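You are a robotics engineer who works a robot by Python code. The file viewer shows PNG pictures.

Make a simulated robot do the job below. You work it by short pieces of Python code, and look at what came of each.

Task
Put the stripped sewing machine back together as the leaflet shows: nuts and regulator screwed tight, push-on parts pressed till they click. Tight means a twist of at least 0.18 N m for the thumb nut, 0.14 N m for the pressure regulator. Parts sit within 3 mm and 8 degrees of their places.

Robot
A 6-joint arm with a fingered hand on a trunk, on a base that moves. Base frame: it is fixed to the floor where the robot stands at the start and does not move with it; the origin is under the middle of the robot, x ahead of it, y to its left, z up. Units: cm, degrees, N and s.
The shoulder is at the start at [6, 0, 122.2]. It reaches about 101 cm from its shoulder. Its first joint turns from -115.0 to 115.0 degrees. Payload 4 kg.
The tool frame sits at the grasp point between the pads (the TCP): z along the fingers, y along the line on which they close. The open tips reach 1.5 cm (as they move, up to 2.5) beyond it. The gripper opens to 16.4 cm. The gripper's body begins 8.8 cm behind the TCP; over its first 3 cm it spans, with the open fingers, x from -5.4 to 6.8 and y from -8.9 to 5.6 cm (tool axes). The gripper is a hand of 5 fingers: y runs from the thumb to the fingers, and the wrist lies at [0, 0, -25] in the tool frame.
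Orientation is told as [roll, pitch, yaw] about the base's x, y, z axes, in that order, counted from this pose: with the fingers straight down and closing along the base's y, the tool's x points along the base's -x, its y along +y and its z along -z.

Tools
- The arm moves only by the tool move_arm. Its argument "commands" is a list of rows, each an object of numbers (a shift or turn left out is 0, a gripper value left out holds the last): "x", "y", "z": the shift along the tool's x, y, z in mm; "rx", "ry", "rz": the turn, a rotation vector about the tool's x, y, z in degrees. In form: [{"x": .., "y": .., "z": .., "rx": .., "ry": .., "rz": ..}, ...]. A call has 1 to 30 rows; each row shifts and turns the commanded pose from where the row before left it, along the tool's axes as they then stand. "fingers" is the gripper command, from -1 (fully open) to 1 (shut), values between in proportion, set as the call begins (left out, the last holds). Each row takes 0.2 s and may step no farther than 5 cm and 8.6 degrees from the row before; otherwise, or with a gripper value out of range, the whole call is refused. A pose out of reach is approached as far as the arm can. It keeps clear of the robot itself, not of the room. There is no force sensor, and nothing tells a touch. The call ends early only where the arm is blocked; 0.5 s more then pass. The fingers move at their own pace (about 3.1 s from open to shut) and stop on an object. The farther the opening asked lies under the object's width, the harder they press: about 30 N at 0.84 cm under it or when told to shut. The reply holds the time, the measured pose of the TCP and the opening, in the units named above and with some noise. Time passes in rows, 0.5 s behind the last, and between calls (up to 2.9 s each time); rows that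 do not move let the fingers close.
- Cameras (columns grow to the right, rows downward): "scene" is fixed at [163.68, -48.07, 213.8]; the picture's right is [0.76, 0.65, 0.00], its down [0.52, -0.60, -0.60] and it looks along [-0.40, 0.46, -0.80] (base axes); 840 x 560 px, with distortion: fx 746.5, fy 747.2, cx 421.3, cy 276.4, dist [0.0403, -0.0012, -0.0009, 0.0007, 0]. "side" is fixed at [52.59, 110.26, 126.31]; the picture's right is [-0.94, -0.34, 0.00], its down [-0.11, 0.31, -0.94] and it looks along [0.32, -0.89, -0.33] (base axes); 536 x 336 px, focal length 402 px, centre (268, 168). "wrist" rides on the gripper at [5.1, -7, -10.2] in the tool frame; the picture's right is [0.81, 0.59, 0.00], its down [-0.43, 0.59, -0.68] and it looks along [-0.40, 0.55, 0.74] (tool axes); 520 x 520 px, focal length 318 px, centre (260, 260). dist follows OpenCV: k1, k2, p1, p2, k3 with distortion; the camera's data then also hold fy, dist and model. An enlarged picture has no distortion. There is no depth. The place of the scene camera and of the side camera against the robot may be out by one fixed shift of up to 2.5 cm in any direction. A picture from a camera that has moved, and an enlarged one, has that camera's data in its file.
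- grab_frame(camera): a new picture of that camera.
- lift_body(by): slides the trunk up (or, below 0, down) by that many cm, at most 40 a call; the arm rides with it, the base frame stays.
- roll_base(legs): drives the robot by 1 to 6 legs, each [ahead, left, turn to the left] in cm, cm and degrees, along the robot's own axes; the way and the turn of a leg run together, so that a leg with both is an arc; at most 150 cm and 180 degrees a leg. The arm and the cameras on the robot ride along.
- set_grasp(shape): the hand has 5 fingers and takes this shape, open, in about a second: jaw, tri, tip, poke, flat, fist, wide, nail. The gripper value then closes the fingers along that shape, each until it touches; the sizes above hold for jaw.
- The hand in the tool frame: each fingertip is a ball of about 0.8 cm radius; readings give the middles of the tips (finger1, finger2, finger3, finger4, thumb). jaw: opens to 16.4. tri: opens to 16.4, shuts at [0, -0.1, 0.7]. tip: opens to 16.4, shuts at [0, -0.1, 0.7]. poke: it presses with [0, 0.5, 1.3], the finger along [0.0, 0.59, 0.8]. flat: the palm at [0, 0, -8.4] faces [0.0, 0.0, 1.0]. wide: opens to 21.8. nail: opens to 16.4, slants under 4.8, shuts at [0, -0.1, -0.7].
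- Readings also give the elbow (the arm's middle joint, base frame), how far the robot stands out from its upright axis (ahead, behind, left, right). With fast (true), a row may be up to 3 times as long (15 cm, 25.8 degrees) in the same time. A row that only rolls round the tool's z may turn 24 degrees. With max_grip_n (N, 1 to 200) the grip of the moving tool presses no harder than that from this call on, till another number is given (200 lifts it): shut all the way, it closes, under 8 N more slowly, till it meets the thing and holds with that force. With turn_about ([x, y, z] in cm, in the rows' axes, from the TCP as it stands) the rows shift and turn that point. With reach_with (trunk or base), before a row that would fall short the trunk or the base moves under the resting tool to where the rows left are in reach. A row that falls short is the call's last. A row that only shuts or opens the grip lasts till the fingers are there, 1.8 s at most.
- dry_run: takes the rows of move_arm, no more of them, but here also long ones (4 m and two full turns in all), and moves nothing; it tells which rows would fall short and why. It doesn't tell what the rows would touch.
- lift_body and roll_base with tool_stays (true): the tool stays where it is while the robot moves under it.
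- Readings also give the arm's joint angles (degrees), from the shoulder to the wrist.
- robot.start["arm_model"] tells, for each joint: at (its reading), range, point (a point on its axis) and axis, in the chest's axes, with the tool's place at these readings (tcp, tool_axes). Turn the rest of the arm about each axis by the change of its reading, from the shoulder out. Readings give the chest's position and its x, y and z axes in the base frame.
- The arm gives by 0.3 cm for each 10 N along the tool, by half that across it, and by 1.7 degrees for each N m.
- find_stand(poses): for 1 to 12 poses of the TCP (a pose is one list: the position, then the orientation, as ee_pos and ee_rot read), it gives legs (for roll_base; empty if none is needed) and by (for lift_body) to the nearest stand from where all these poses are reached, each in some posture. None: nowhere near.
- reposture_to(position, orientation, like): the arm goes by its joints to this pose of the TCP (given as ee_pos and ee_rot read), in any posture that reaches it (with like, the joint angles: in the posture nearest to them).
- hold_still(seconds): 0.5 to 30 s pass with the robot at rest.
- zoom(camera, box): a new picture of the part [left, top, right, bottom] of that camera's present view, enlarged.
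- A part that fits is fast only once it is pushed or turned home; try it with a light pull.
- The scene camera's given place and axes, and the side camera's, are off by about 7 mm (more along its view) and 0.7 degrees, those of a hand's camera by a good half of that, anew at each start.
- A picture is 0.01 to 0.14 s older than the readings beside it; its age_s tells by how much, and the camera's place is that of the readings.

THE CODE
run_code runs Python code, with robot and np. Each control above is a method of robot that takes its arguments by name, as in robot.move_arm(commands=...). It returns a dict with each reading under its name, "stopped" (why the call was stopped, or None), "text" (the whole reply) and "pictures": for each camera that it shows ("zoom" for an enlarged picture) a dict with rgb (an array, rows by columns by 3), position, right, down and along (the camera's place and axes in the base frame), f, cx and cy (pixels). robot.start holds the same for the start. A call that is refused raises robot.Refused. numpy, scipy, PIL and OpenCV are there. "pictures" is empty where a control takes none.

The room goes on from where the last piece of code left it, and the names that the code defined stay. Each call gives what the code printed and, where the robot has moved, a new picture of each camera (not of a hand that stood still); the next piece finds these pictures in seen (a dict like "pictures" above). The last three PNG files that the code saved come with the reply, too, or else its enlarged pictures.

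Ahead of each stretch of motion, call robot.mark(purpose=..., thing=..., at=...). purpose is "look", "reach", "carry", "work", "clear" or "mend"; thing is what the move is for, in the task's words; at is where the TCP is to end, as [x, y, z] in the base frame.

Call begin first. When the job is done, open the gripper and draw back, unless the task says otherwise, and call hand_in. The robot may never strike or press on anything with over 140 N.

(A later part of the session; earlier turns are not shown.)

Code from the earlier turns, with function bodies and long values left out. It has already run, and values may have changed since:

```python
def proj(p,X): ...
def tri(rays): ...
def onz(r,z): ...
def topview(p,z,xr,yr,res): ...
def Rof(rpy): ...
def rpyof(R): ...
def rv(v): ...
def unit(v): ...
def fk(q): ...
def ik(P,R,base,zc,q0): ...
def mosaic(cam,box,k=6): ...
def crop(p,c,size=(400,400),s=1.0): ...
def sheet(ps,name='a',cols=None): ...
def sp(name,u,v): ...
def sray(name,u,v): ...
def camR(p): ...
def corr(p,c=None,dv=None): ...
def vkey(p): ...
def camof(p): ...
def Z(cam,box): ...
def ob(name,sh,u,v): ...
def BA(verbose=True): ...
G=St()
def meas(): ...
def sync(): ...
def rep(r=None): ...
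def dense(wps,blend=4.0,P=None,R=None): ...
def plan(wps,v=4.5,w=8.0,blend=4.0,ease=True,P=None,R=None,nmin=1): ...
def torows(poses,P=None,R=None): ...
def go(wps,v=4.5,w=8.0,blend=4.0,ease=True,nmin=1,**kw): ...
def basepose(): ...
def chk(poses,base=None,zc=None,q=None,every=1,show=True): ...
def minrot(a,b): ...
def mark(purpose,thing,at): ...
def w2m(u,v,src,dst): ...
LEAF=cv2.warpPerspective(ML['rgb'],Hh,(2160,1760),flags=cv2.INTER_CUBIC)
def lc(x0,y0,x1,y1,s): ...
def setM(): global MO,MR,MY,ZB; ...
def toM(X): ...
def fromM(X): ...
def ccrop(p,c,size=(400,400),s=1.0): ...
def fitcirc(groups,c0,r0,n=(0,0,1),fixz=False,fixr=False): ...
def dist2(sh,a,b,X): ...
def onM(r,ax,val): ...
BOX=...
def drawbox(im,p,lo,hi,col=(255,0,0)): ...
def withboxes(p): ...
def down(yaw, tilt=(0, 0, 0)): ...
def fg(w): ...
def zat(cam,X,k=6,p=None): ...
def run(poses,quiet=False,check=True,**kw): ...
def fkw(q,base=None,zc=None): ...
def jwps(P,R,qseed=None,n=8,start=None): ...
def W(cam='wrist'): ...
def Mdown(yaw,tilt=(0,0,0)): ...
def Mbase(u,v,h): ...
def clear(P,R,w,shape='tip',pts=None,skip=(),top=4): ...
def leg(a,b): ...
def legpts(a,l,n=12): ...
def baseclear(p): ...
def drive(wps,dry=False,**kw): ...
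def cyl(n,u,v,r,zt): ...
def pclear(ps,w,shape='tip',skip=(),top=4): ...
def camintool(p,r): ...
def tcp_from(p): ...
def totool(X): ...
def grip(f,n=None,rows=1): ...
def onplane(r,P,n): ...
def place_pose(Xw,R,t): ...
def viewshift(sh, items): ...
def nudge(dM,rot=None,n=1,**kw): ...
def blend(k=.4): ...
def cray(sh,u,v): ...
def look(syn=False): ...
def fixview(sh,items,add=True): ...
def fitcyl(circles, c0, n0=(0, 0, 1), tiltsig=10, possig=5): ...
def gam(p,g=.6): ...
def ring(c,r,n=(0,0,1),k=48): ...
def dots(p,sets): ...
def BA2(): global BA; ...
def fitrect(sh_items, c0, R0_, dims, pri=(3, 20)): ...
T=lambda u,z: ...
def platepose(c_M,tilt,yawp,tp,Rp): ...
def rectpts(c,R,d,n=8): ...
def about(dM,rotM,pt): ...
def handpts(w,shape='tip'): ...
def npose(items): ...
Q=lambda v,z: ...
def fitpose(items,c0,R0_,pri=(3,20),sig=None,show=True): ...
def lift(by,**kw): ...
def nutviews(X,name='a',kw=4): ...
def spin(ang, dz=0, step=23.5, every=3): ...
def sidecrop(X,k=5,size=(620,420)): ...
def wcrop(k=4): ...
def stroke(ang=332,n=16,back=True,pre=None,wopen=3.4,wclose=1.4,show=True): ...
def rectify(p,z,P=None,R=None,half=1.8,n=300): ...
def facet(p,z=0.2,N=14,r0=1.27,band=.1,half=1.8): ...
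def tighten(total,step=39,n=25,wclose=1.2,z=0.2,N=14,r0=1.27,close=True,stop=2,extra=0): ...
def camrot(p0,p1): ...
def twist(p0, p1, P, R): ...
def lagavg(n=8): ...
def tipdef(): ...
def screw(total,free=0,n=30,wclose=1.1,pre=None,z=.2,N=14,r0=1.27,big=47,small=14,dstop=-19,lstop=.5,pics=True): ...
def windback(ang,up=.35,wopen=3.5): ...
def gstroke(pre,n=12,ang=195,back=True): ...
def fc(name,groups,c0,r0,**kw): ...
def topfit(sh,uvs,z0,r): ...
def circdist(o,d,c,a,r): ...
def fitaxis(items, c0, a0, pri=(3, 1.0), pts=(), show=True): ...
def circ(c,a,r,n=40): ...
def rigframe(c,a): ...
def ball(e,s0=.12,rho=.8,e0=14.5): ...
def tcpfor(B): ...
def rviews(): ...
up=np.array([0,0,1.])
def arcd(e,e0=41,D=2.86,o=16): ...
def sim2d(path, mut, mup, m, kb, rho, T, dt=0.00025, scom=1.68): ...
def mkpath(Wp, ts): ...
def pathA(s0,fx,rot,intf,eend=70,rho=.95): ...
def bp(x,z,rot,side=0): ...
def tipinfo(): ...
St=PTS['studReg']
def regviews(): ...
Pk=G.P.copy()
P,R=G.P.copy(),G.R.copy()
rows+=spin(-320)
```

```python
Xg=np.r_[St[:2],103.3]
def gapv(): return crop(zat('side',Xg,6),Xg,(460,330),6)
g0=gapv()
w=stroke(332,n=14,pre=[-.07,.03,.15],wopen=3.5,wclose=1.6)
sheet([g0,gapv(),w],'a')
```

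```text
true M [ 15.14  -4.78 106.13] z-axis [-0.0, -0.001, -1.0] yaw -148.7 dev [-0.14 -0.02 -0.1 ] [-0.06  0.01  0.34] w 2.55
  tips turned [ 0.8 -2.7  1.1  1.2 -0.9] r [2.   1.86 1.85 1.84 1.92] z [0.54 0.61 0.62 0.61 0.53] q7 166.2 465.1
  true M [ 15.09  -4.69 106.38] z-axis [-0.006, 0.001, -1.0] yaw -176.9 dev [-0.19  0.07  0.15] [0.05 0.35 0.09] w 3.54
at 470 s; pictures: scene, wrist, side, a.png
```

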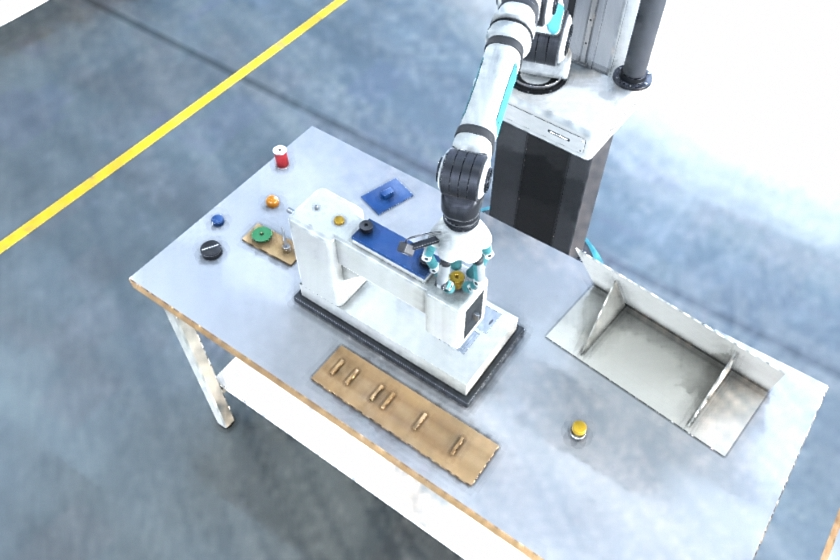

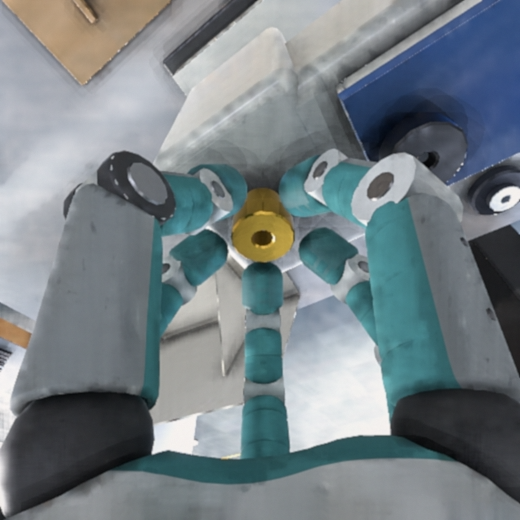

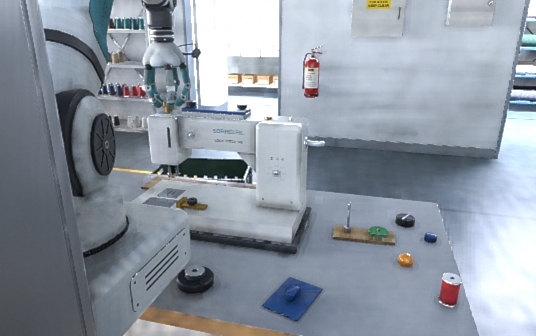

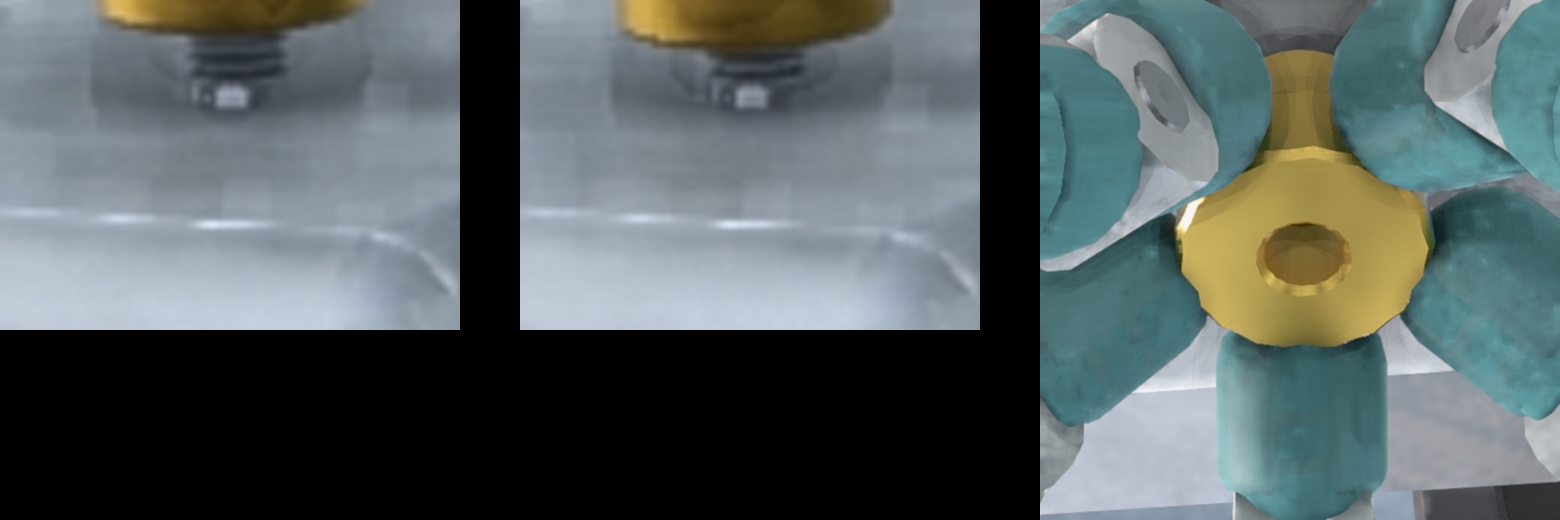

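```python
Xg=np.r_[St[:2],103.1]
def gapv(): return crop(zat('side',Xg,6),Xg+[0,0,.75],(440,330),6)
gs=[gapv()]
for k in range(2):
    w=stroke(332,n=14,pre=[.04,0,-.1] if k==0 else [0,0,-.1],wopen=3.5,wclose=1.6);gs.append(gapv())
    if np.abs(tipdef()).max()>12: break
sheet(gs,'a',4)
```

```text
true M [ 15.18  -4.75 106.22] z-axis [-0.001, -0.003, -1.0] yaw -149.4 dev [-0.14  0.    0.09] [-0.17  0.07 -0.38] w 2.55
  tips turned [0. 0. 0. 0. 0.] r [2.02 1.91 1.86 1.91 2.03] z [0.54 0.55 0.63 0.56 0.57] q7 166.8 474.1
  true M [ 15.26  -4.68 106.25] z-axis [-0.005, -0.001, -1.0] yaw -176.7 dev [-0.05  0.08  0.12] [-0.06  0.28  0.26] w 3.34
  true M [ 15.27  -4.9  106.  ] z-axis [-0.005, -0.003, -1.0] yaw -149.0 dev [-0.05 -0.14 -0.03] [-0.19  0.29  0.02] w 2.24
  tips turned [-0.5 -1.5 -2.  -2.6  0.1] r [2.08 2.06 1.88 1.76 1.85] z [0.61 0.58 0.65 0.61 0.7 ] q7 166.5 483.1
  true M [ 15.21  -4.81 106.15] z-axis [0.001, -0.004, -1.0] yaw -176.8 dev [-0.11 -0.05  0.12] [-0.23 -0.07  0.24] w 3.59
at 488 s; pictures: scene, wrist, side, a.png
```

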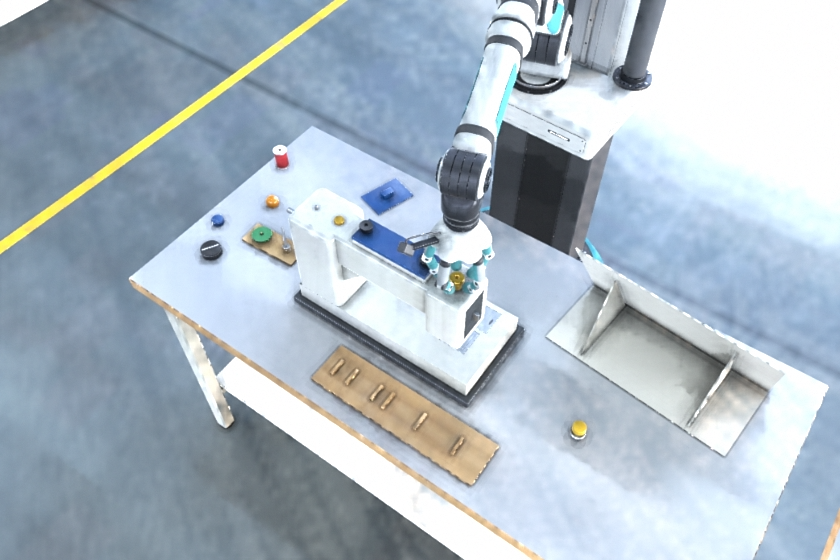

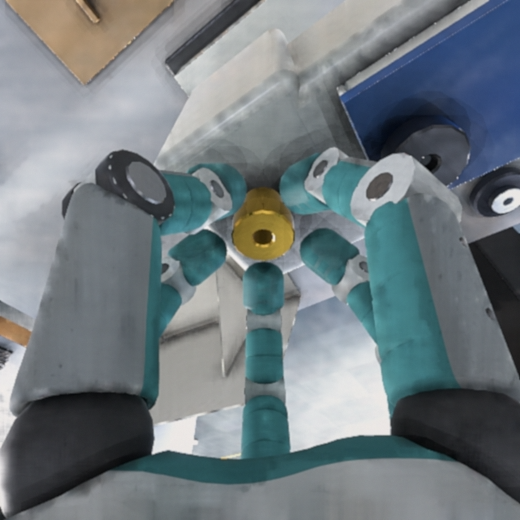

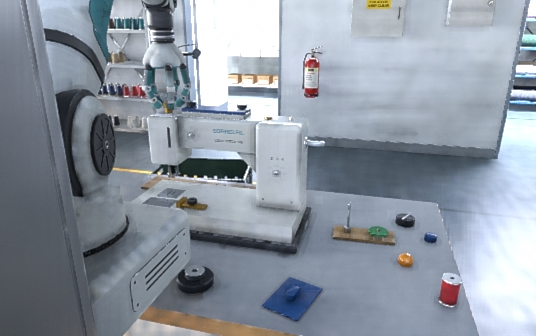

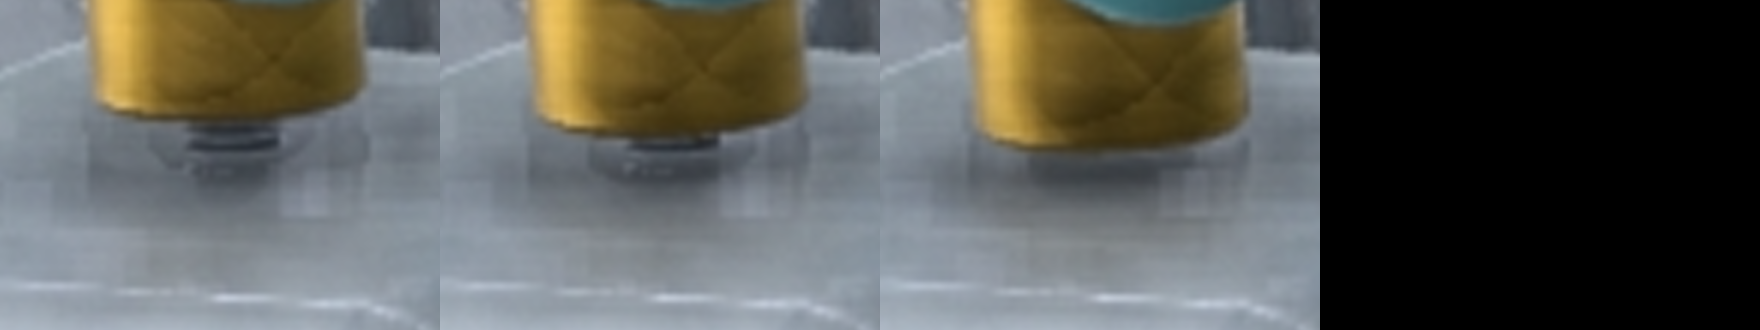

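```python
gs=[gapv()]
for k in range(2):
    st,done=screw(332,n=18,wclose=1.5,pre=[0,0,-.1],big=66.5,pics=False);print(st,done)
    gs.append(gapv())
    if st=='tight': break
    run([(G.P,G.R)]+spin(-332),quiet=True,fingers=fg(3.5))
look();sheet(gs+[gapv()],'a',4)
```

```text
66.5 phase  defl [ 2.  1.  6. -4.] z [0.61 0.61 0.62 0.56 0.68] lag -0.37
  133.0 phase  defl [ 2.  1.  6. -4.] z [0.61 0.61 0.62 0.56 0.52] lag -0.40
  199.5 phase  defl [ 2.  1. -0. -4.] z [0.61 0.61 0.62 0.56 0.52] lag -0.33
  266.0 phase  defl [ 0.  1. -0. -4.] z [0.63 0.61 0.62 0.56 0.52] lag -0.38
  332.0 phase  defl [ 0. -3. -3. -4.] z [0.63 0.61 0.59 0.56 0.68] lag 0.23
free 332.0
  66.5 phase  defl [-13. -11.  -9.  -8.] z [0.69 0.61 0.63 0.65 0.63] lag 0.14
  80.5 phase  defl [-16.  -9.  -9. -11.] z [0.62 0.58 0.63 0.6  0.63] lag 0.67
tight 80.5
  true M [ 15.06  -4.9  105.87] z-axis [-0.002, -0.004, -1.0] yaw 103.2 dev [-0.25 -0.15  0.04] [-0.22  0.13  0.67] w 2.31
at 501 s; pictures: scene, wrist, side, a.png
```

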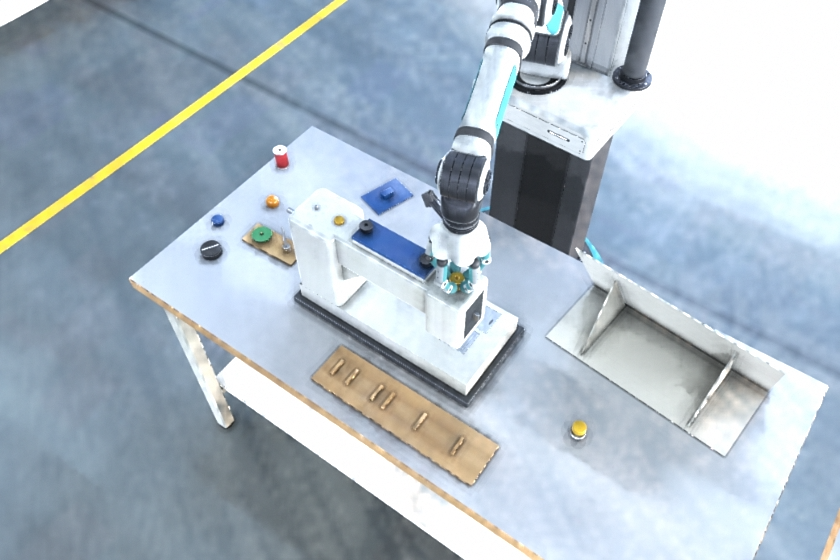

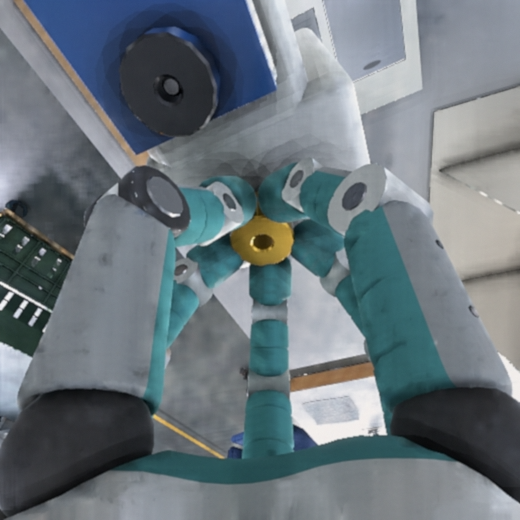

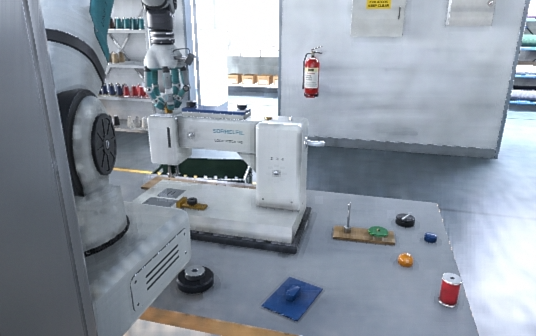

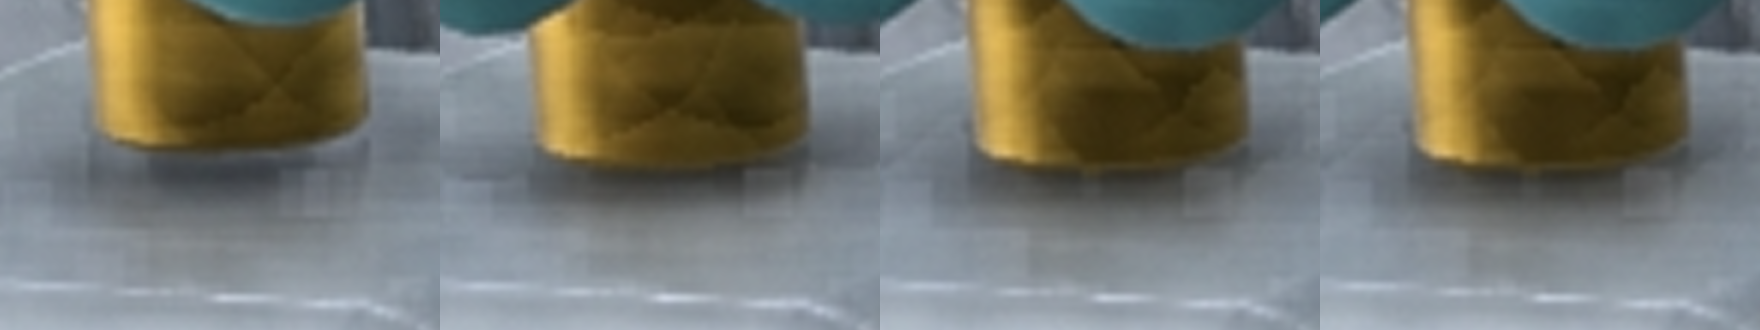

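```python
L=[]
for i in range(3):
    G.r=robot.hold_still(seconds=.5);L.append(lagavg(1)[0]);print(L[-1],tipdef().round(0),G.r['joint angles'][6])
look()
S=[circ(np.r_[St[:2],102.85],up,.97),circ(np.r_[St[:2],105.62],up,1.33),circ(np.r_[St[:2],102.85],up,.4)]
sheet([dots(wcrop(),S),dots(crop(zat('side',Xg,6),Xg+[0,0,1.5],(620,520),4),S),dots(crop(zat('scene',Xg,6),Xg+[0,0,1.5],(620,520),3),S)],'a')
```

```text
0.81 [-16.  -4.  -9.  -5.] -85.8
0.86 [69. 41.  7. 39.] -85.8
0.44 [71. 41.  5. 34.] -85.5
  true M [ 15.25  -4.76 105.88] z-axis [0.0, 0.001, -1.0] yaw 102.9 dev [-0.07 -0.    0.05] [ 0.08 -0.    0.44] w 2.27
at 503 s; pictures: scene, wrist, side, a.png
```

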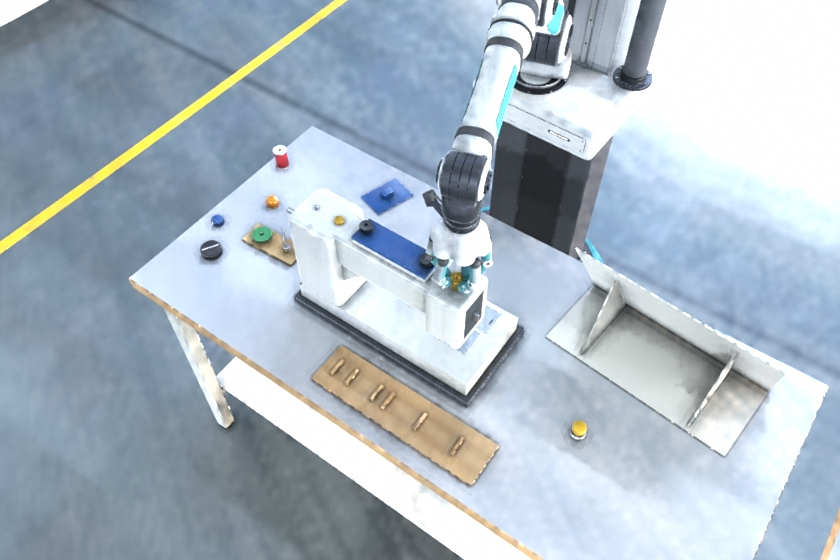

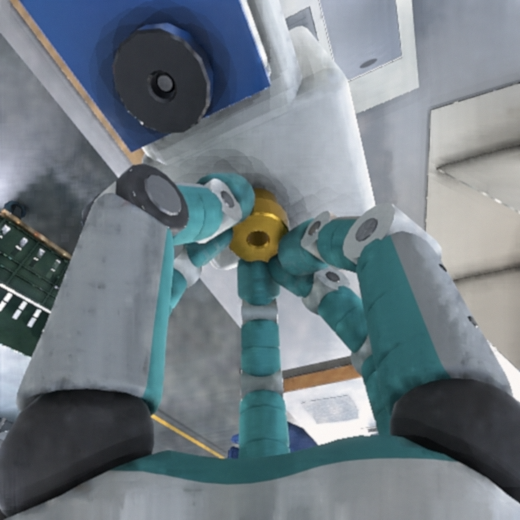

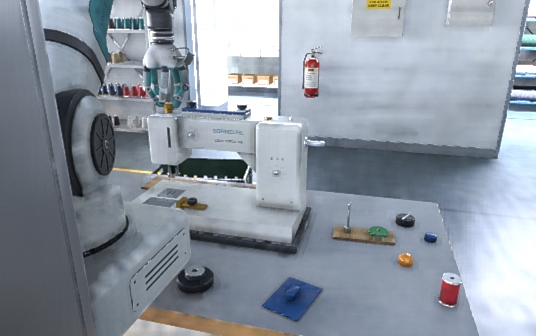

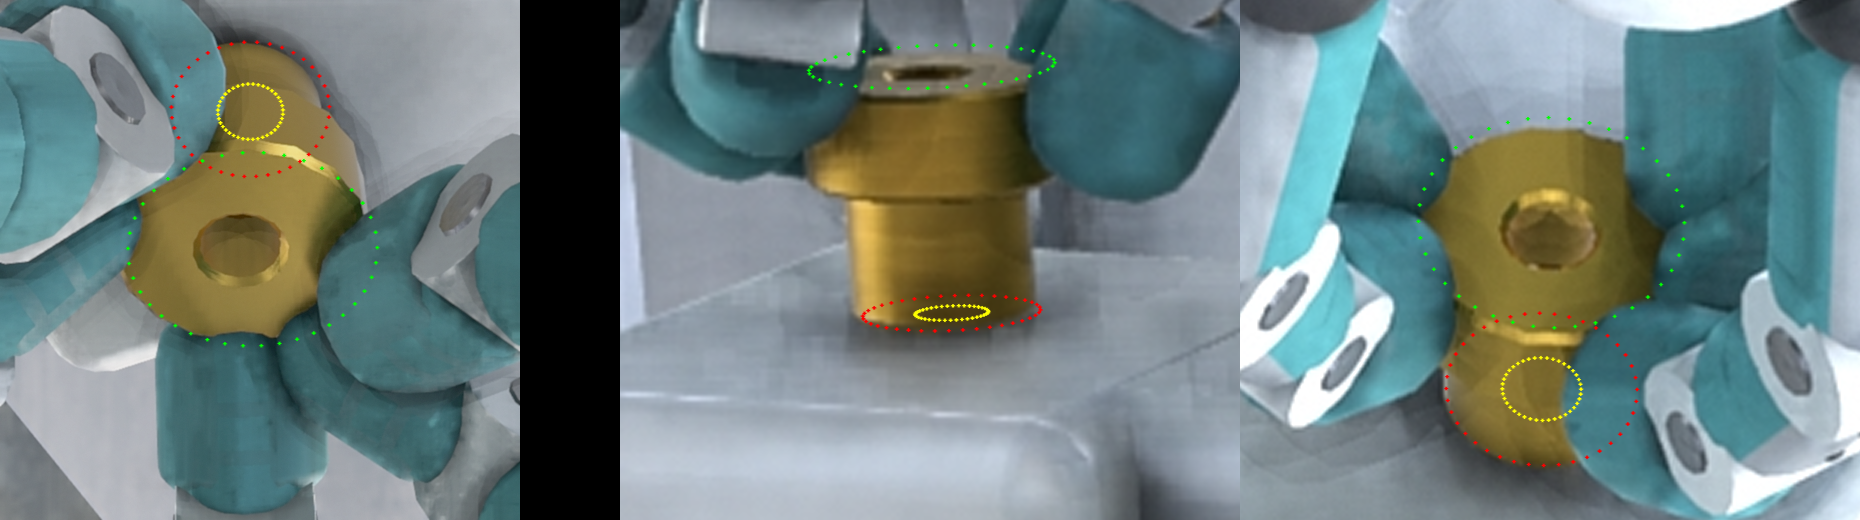

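```python
print(G.r['fingertips'])
run([(G.P,G.R)]*3+[(G.P-[0,0,.3],G.R)]*1,quiet=True,fingers=fg(3.3));look();print(G.r['fingertips'],tipdef().round(0))
w0=wcrop()
def topz(): return float((np.r_[St[:2],105.56]-G.aP)@G.aR[:,2])
for N in (14,16,18,20,24): print(N,facet(w0,topz(),N,1.33)[:3])
sheet([w0,crop(zat('side',Xg,6),Xg+[0,0,1.5],(620,520),4),crop(zat('scene',Xg,6),Xg+[0,0,1.5],(620,520),3)],'a')
```

```text
[[0.88, 1.16, -0.19], [-0.16, 1.72, 0.33], [-1.16, 1.32, 0.59], [-1.34, -1.73, 0.52], [-0.06, -2.1, 0.66]]
  true M [ 15.06  -4.76 105.9 ] z-axis [-0.0, -0.0, -1.0] yaw 102.8 dev [-0.25 -0.01  0.37] [-0.02  0.02  0.26] w 3.3
[[2.25, -0.71, 0.63], [1.38, 1.97, 0.61], [-1.47, 2.0, 0.66], [-2.29, -0.82, 0.64], [0.01, -2.53, 0.71]] [0. 1. 0. 2.]
14 (np.float64(20.5), np.float64(0.07), array([-0.18,  0.06,  1.35]))
16 (np.float64(2.0), np.float64(0.06), array([-0.18,  0.06,  1.35]))
18 (np.float64(9.7), np.float64(0.29), array([-0.18,  0.06,  1.35]))
20 (np.float64(12.3), np.float64(0.06), array([-0.18,  0.06,  1.35]))
24 (np.float64(10.0), np.float64(0.12), array([-0.18,  0.06,  1.35]))
at 505 s; pictures: scene, wrist, side, a.png
```

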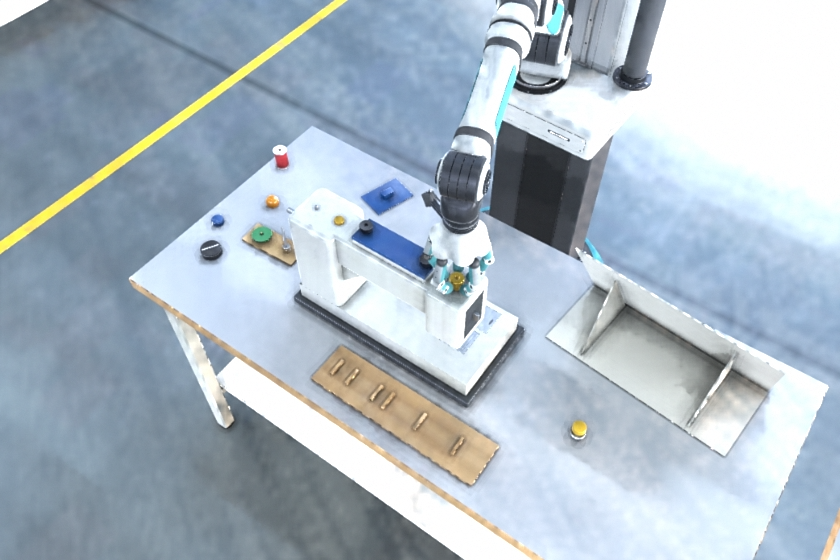

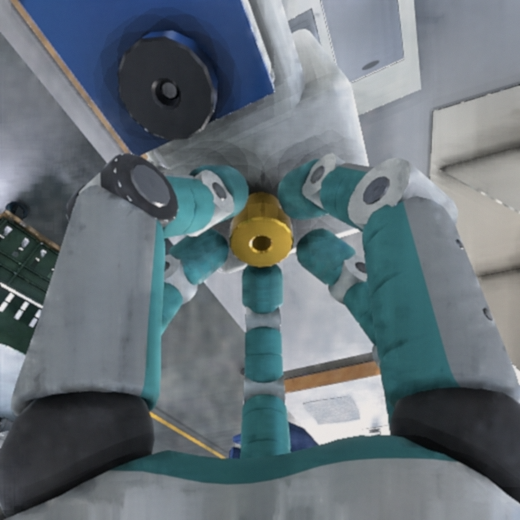

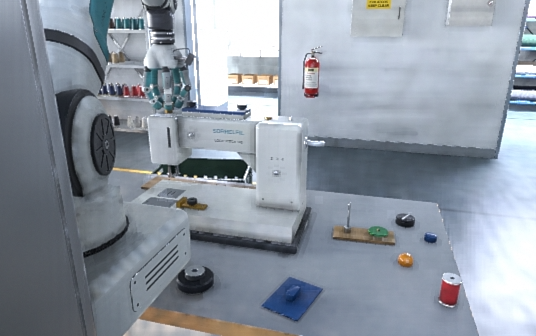

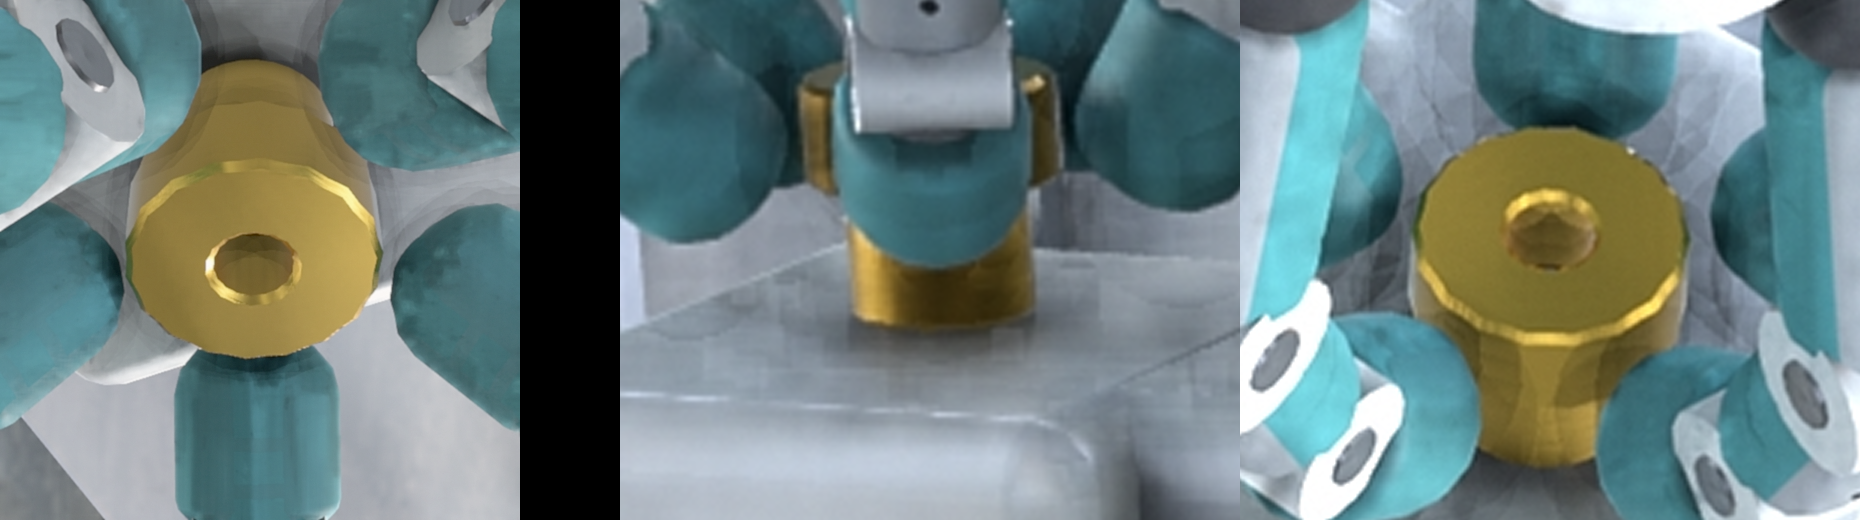

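```python
sx=zat('scene',Xg,6);scn0=crop(sx,Xg+[0,0,2],(420,420),3)
st,done=screw(32,n=22,wclose=1.4,z=0.0,N=18,r0=1.33,big=8,small=8,dstop=-16,lstop=.6);print(st,done)
print(G.r['fingertips'])
```

```text
8 phase (np.float64(1.2), np.float64(0.24)) defl [ -6.  -7. -11.  -7.] z [0.58 0.57 0.62 0.59 0.66] lag 0.18
  16 phase (np.float64(13.7), np.float64(0.34)) defl [-11. -15. -11.  -9.] z [0.72 0.54 0.62 0.62 0.6 ] lag 0.75
tight 16
[[1.64, -0.91, 0.72], [1.38, 1.13, 0.54], [-0.78, 1.66, 0.62], [-1.82, -0.29, 0.62], [-0.01, -1.92, 0.6]]
at 508 s; pictures: scene, wrist, side, c.png
```

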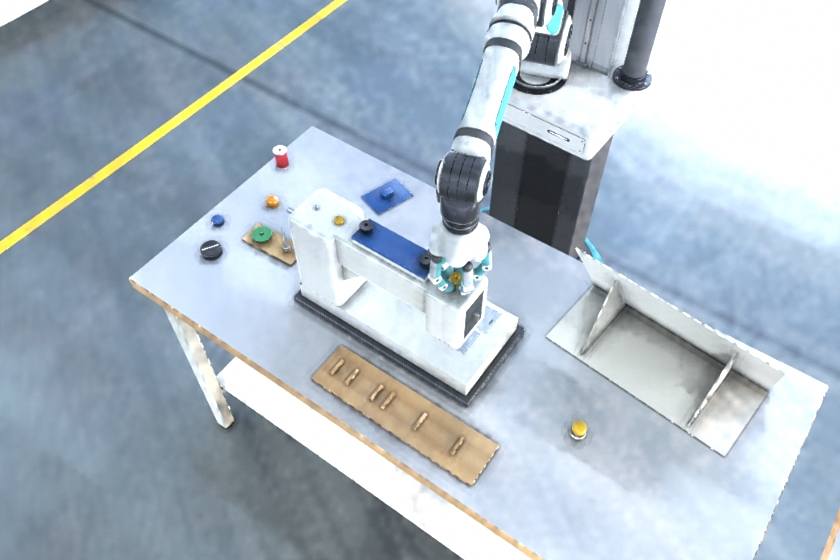

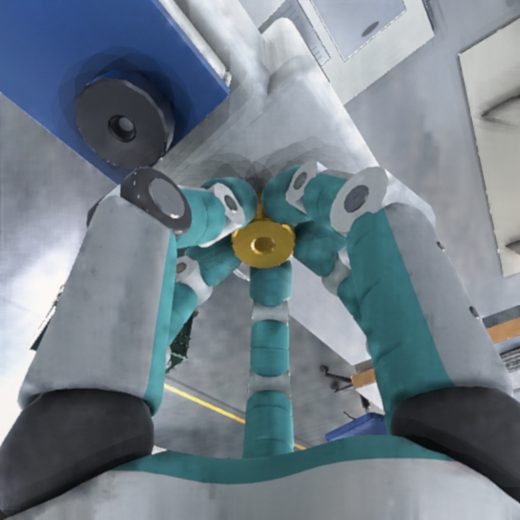

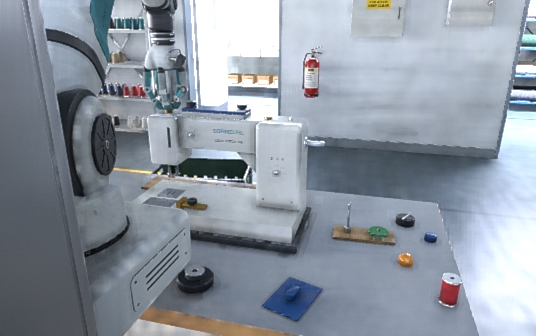

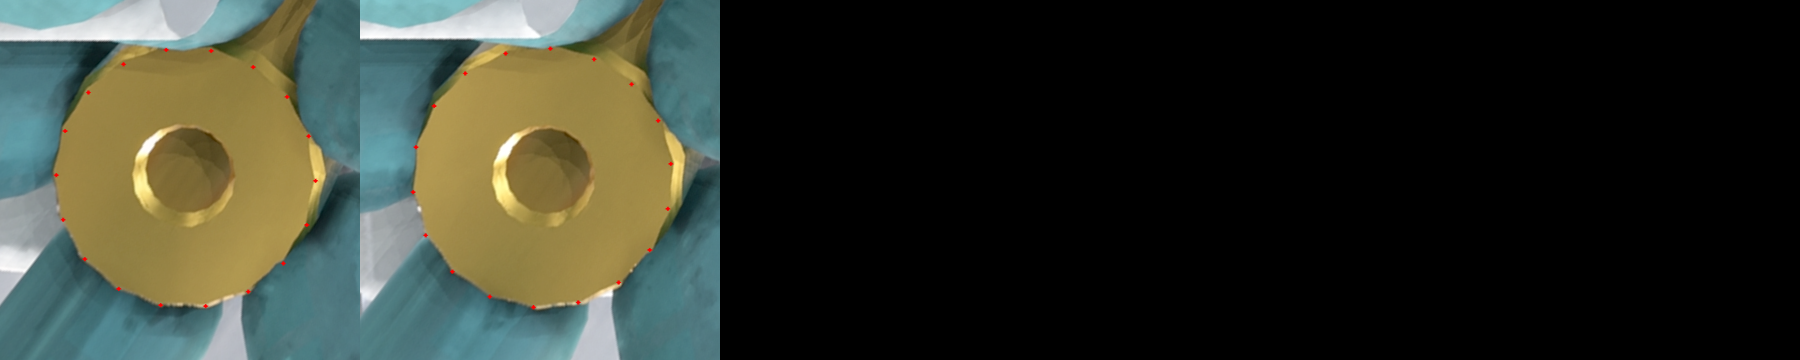

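```python
mark('clear','pressure regulator',G.P+[0,0,3.5])
run([(G.P,G.R)]*2+[(G.P+[0,0,z],G.R) for z in (1,2.4,3.5)],quiet=True,fingers=fg(3.5));look()
Xo=fromM([-47.87,8.25,75.7]);Xb=fromM([-12.47,-4.82,103.2])
sheet([crop(zat('side',Xo,6),Xo,(460,400),3.2),crop(zat('scene',Xo,6),Xo,(460,400),3.2),crop(zat('side',Xb,6),Xb,(460,400),3.2),crop(zat('scene',Xb,6),Xb,(460,400),3.2)],'a',4)
print(type(LEAF),[k for k in vars(G)])
```

```text
true M [ 14.88  -4.63 109.27] z-axis [-0.001, 0.002, -1.0] yaw 86.6 dev [-0.44  0.12  0.24] [0.11 0.04 0.09] w 3.46
<class 'numpy.ndarray'> ['r', 'P', 'R', 'log', 'w', 'aP', 'aR', 's', 'wS', 'zDial', 'wDial', 'zDial2', 'zTens', 'P0', 'zTens2', 'zWheel']
at 510 s; pictures: scene, wrist, side, a.png
```

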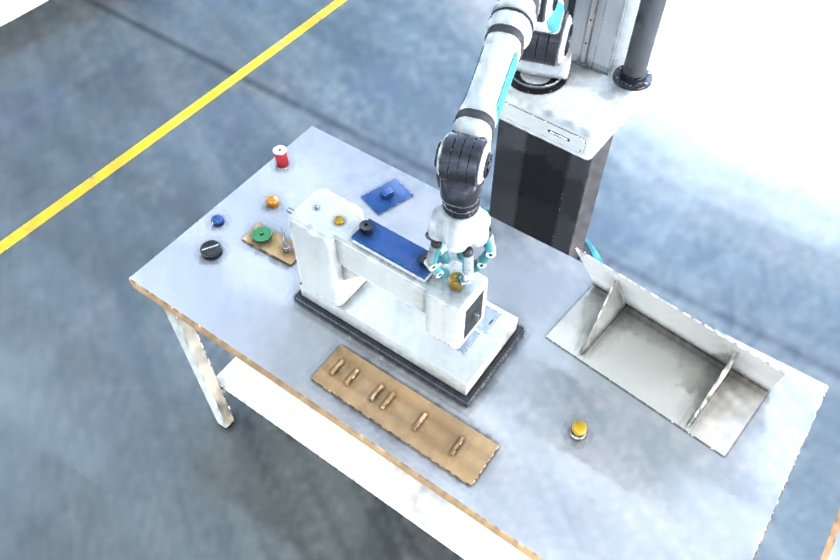

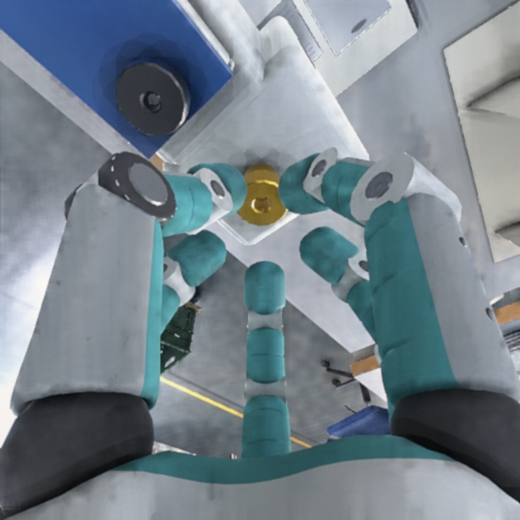

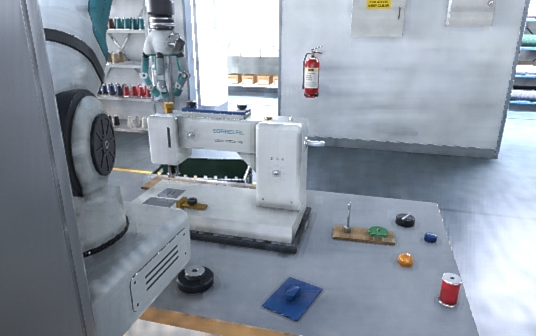

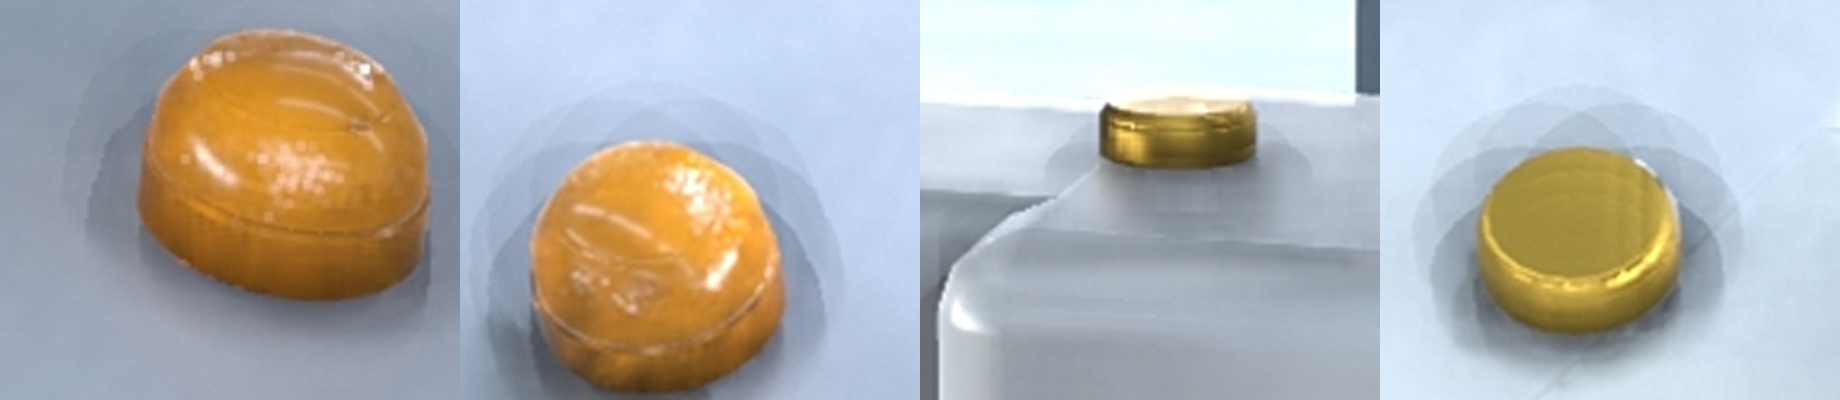

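```python
from PIL import Image
print(LEAF.shape)
im=Image.fromarray(np.uint8(np.clip(LEAF,0,255)));k=min(1,1900/im.size[0]);im.resize((int(im.size[0]*k),int(im.size[1]*k))).save('leaf.png')
```

```text
(1760, 2160, 3)
at 510 s; pictures: leaf.png
```

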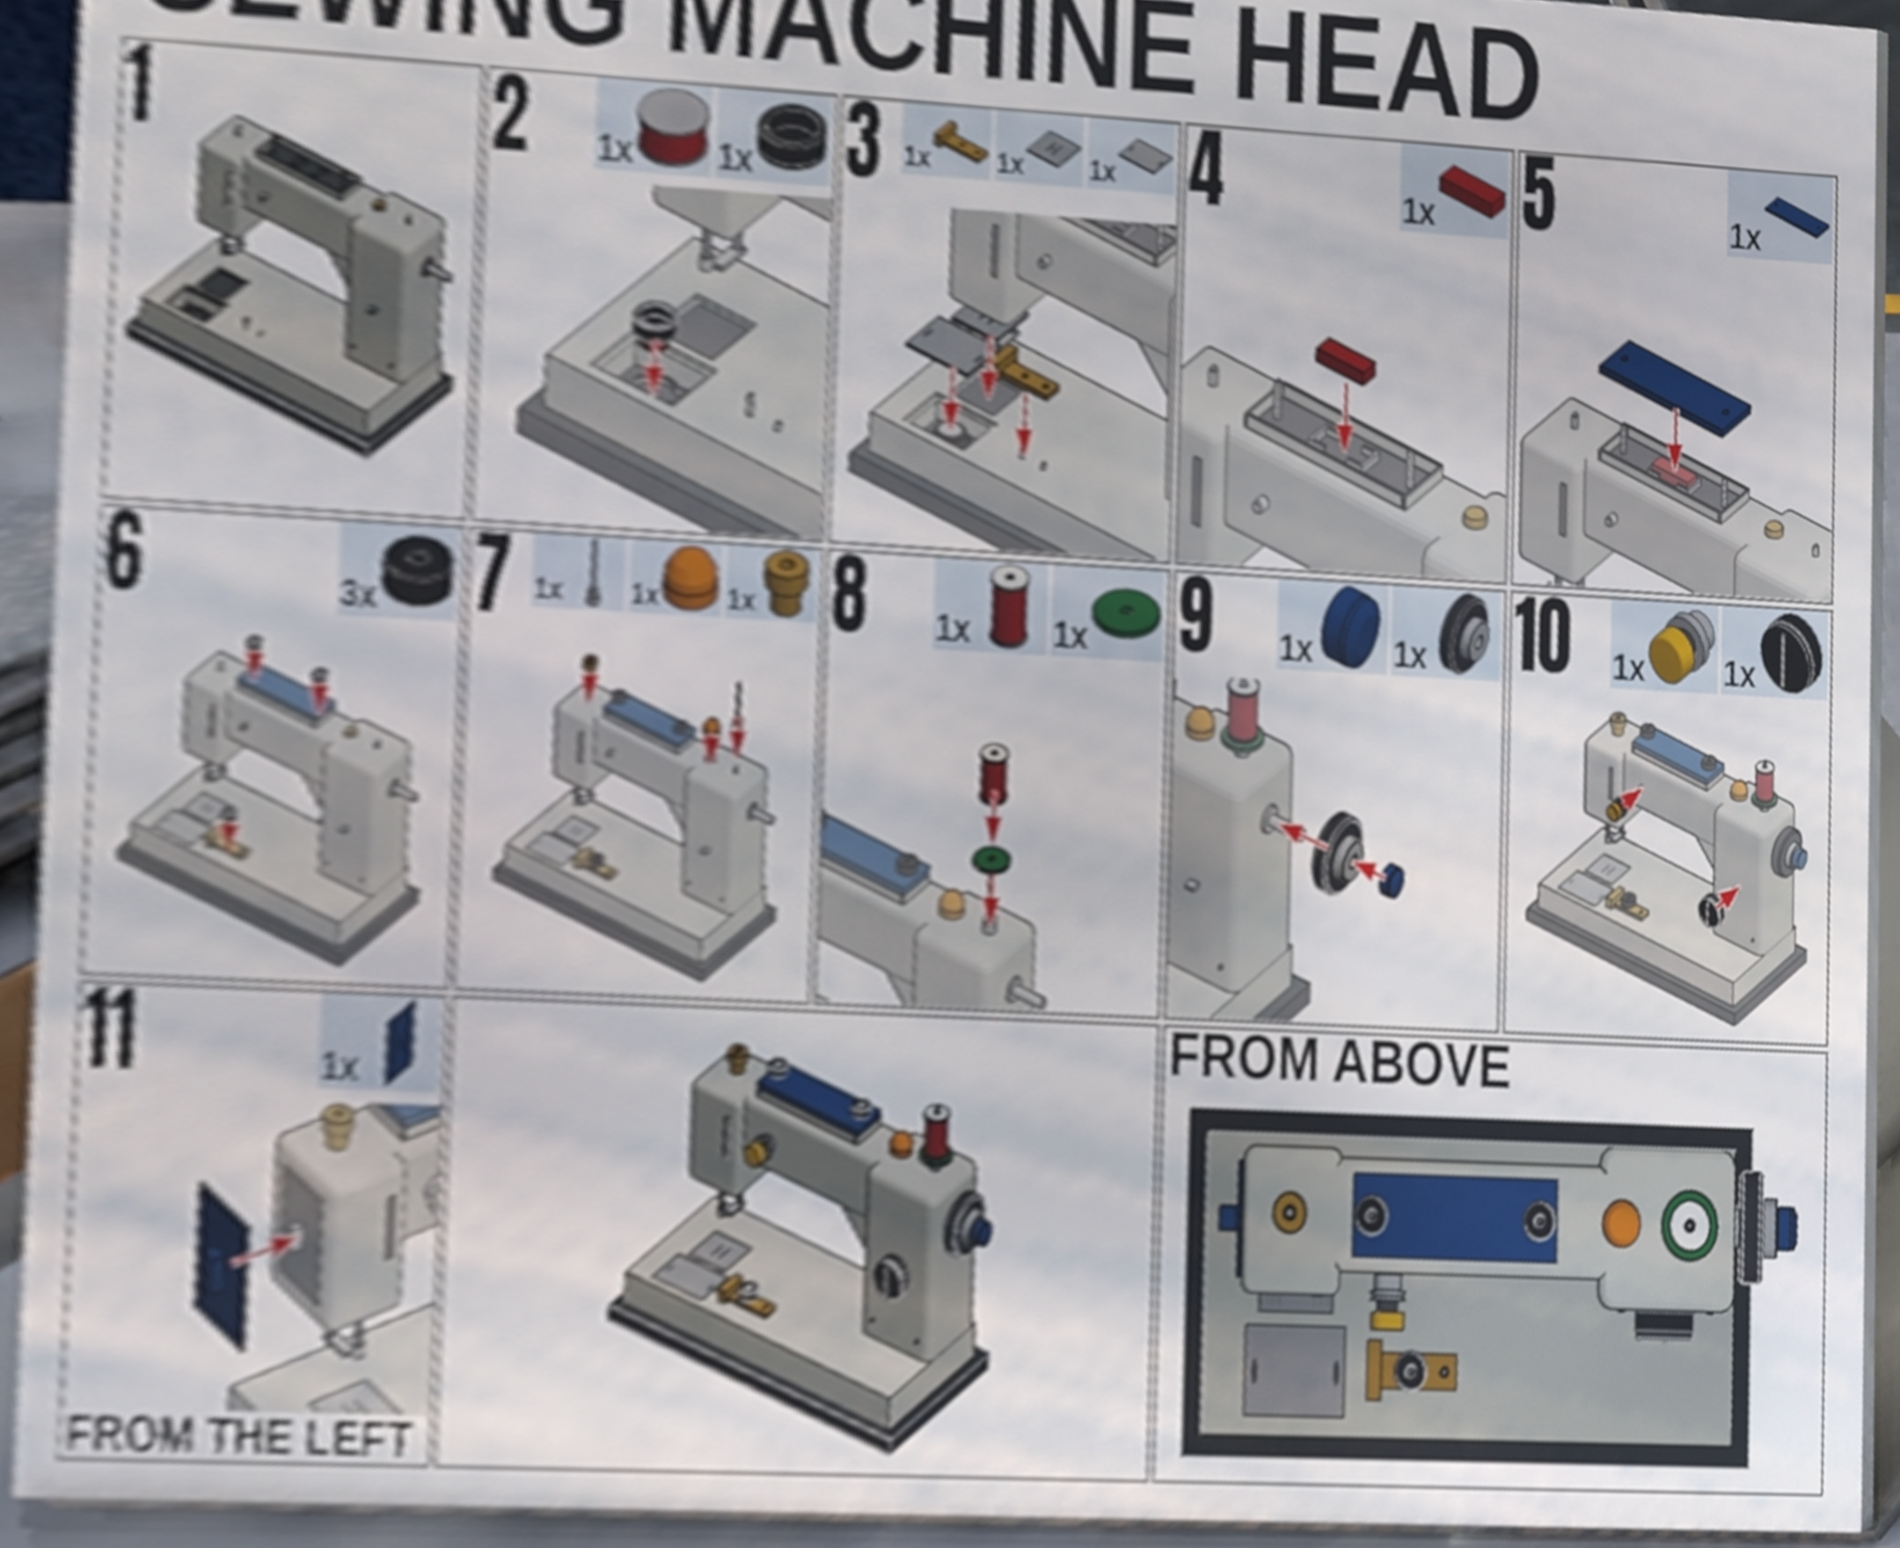

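```python
blend(.4)
BOX['reg']=([13.7,-6.2,102.8],[16.55,-3.4,105.6])
Xo=fromM([-47.87,8.25,76.62]);Ro=Mdown(90)
ps=plan([(fromM([8,8,109.5]),Ro),(fromM([-25,14,100]),Ro),(fromM([-46,9,87]),Ro),(Xo+[0,0,3.4],Ro)],v=4.6,blend=7);pclear(ps,4.8,'jaw')
mark('reach','orange cap',Xo)
run(ps,quiet=True,fingers=fg(4.8));look();nutviews(Xo-[0,0,1])
```

```text
19 rows, ikerr 0.00 q end [  40.   59.    0.   71.   -0.   50. -131.] min [ -19.   10.    0.   71.   -0.   50. -131.] max [ 40.  59.   0. 112.  -0.  75. -70.] [(1.63, 'nut2', 'thumb', 0), (1.72, 'orange', 'f2', 18), (1.72, 'orange', 'f3', 18), (1.9, 'orange', 'f1', 18)]
  true M [-47.7    8.09  79.9 ] z-axis [-0.001, -0.003, -1.0] yaw 89.9 dev [ 0.17 -0.16 -0.12] [-0.15  0.04 -0.07] w 4.69
at 515 s; pictures: scene, wrist, side, a.png
```

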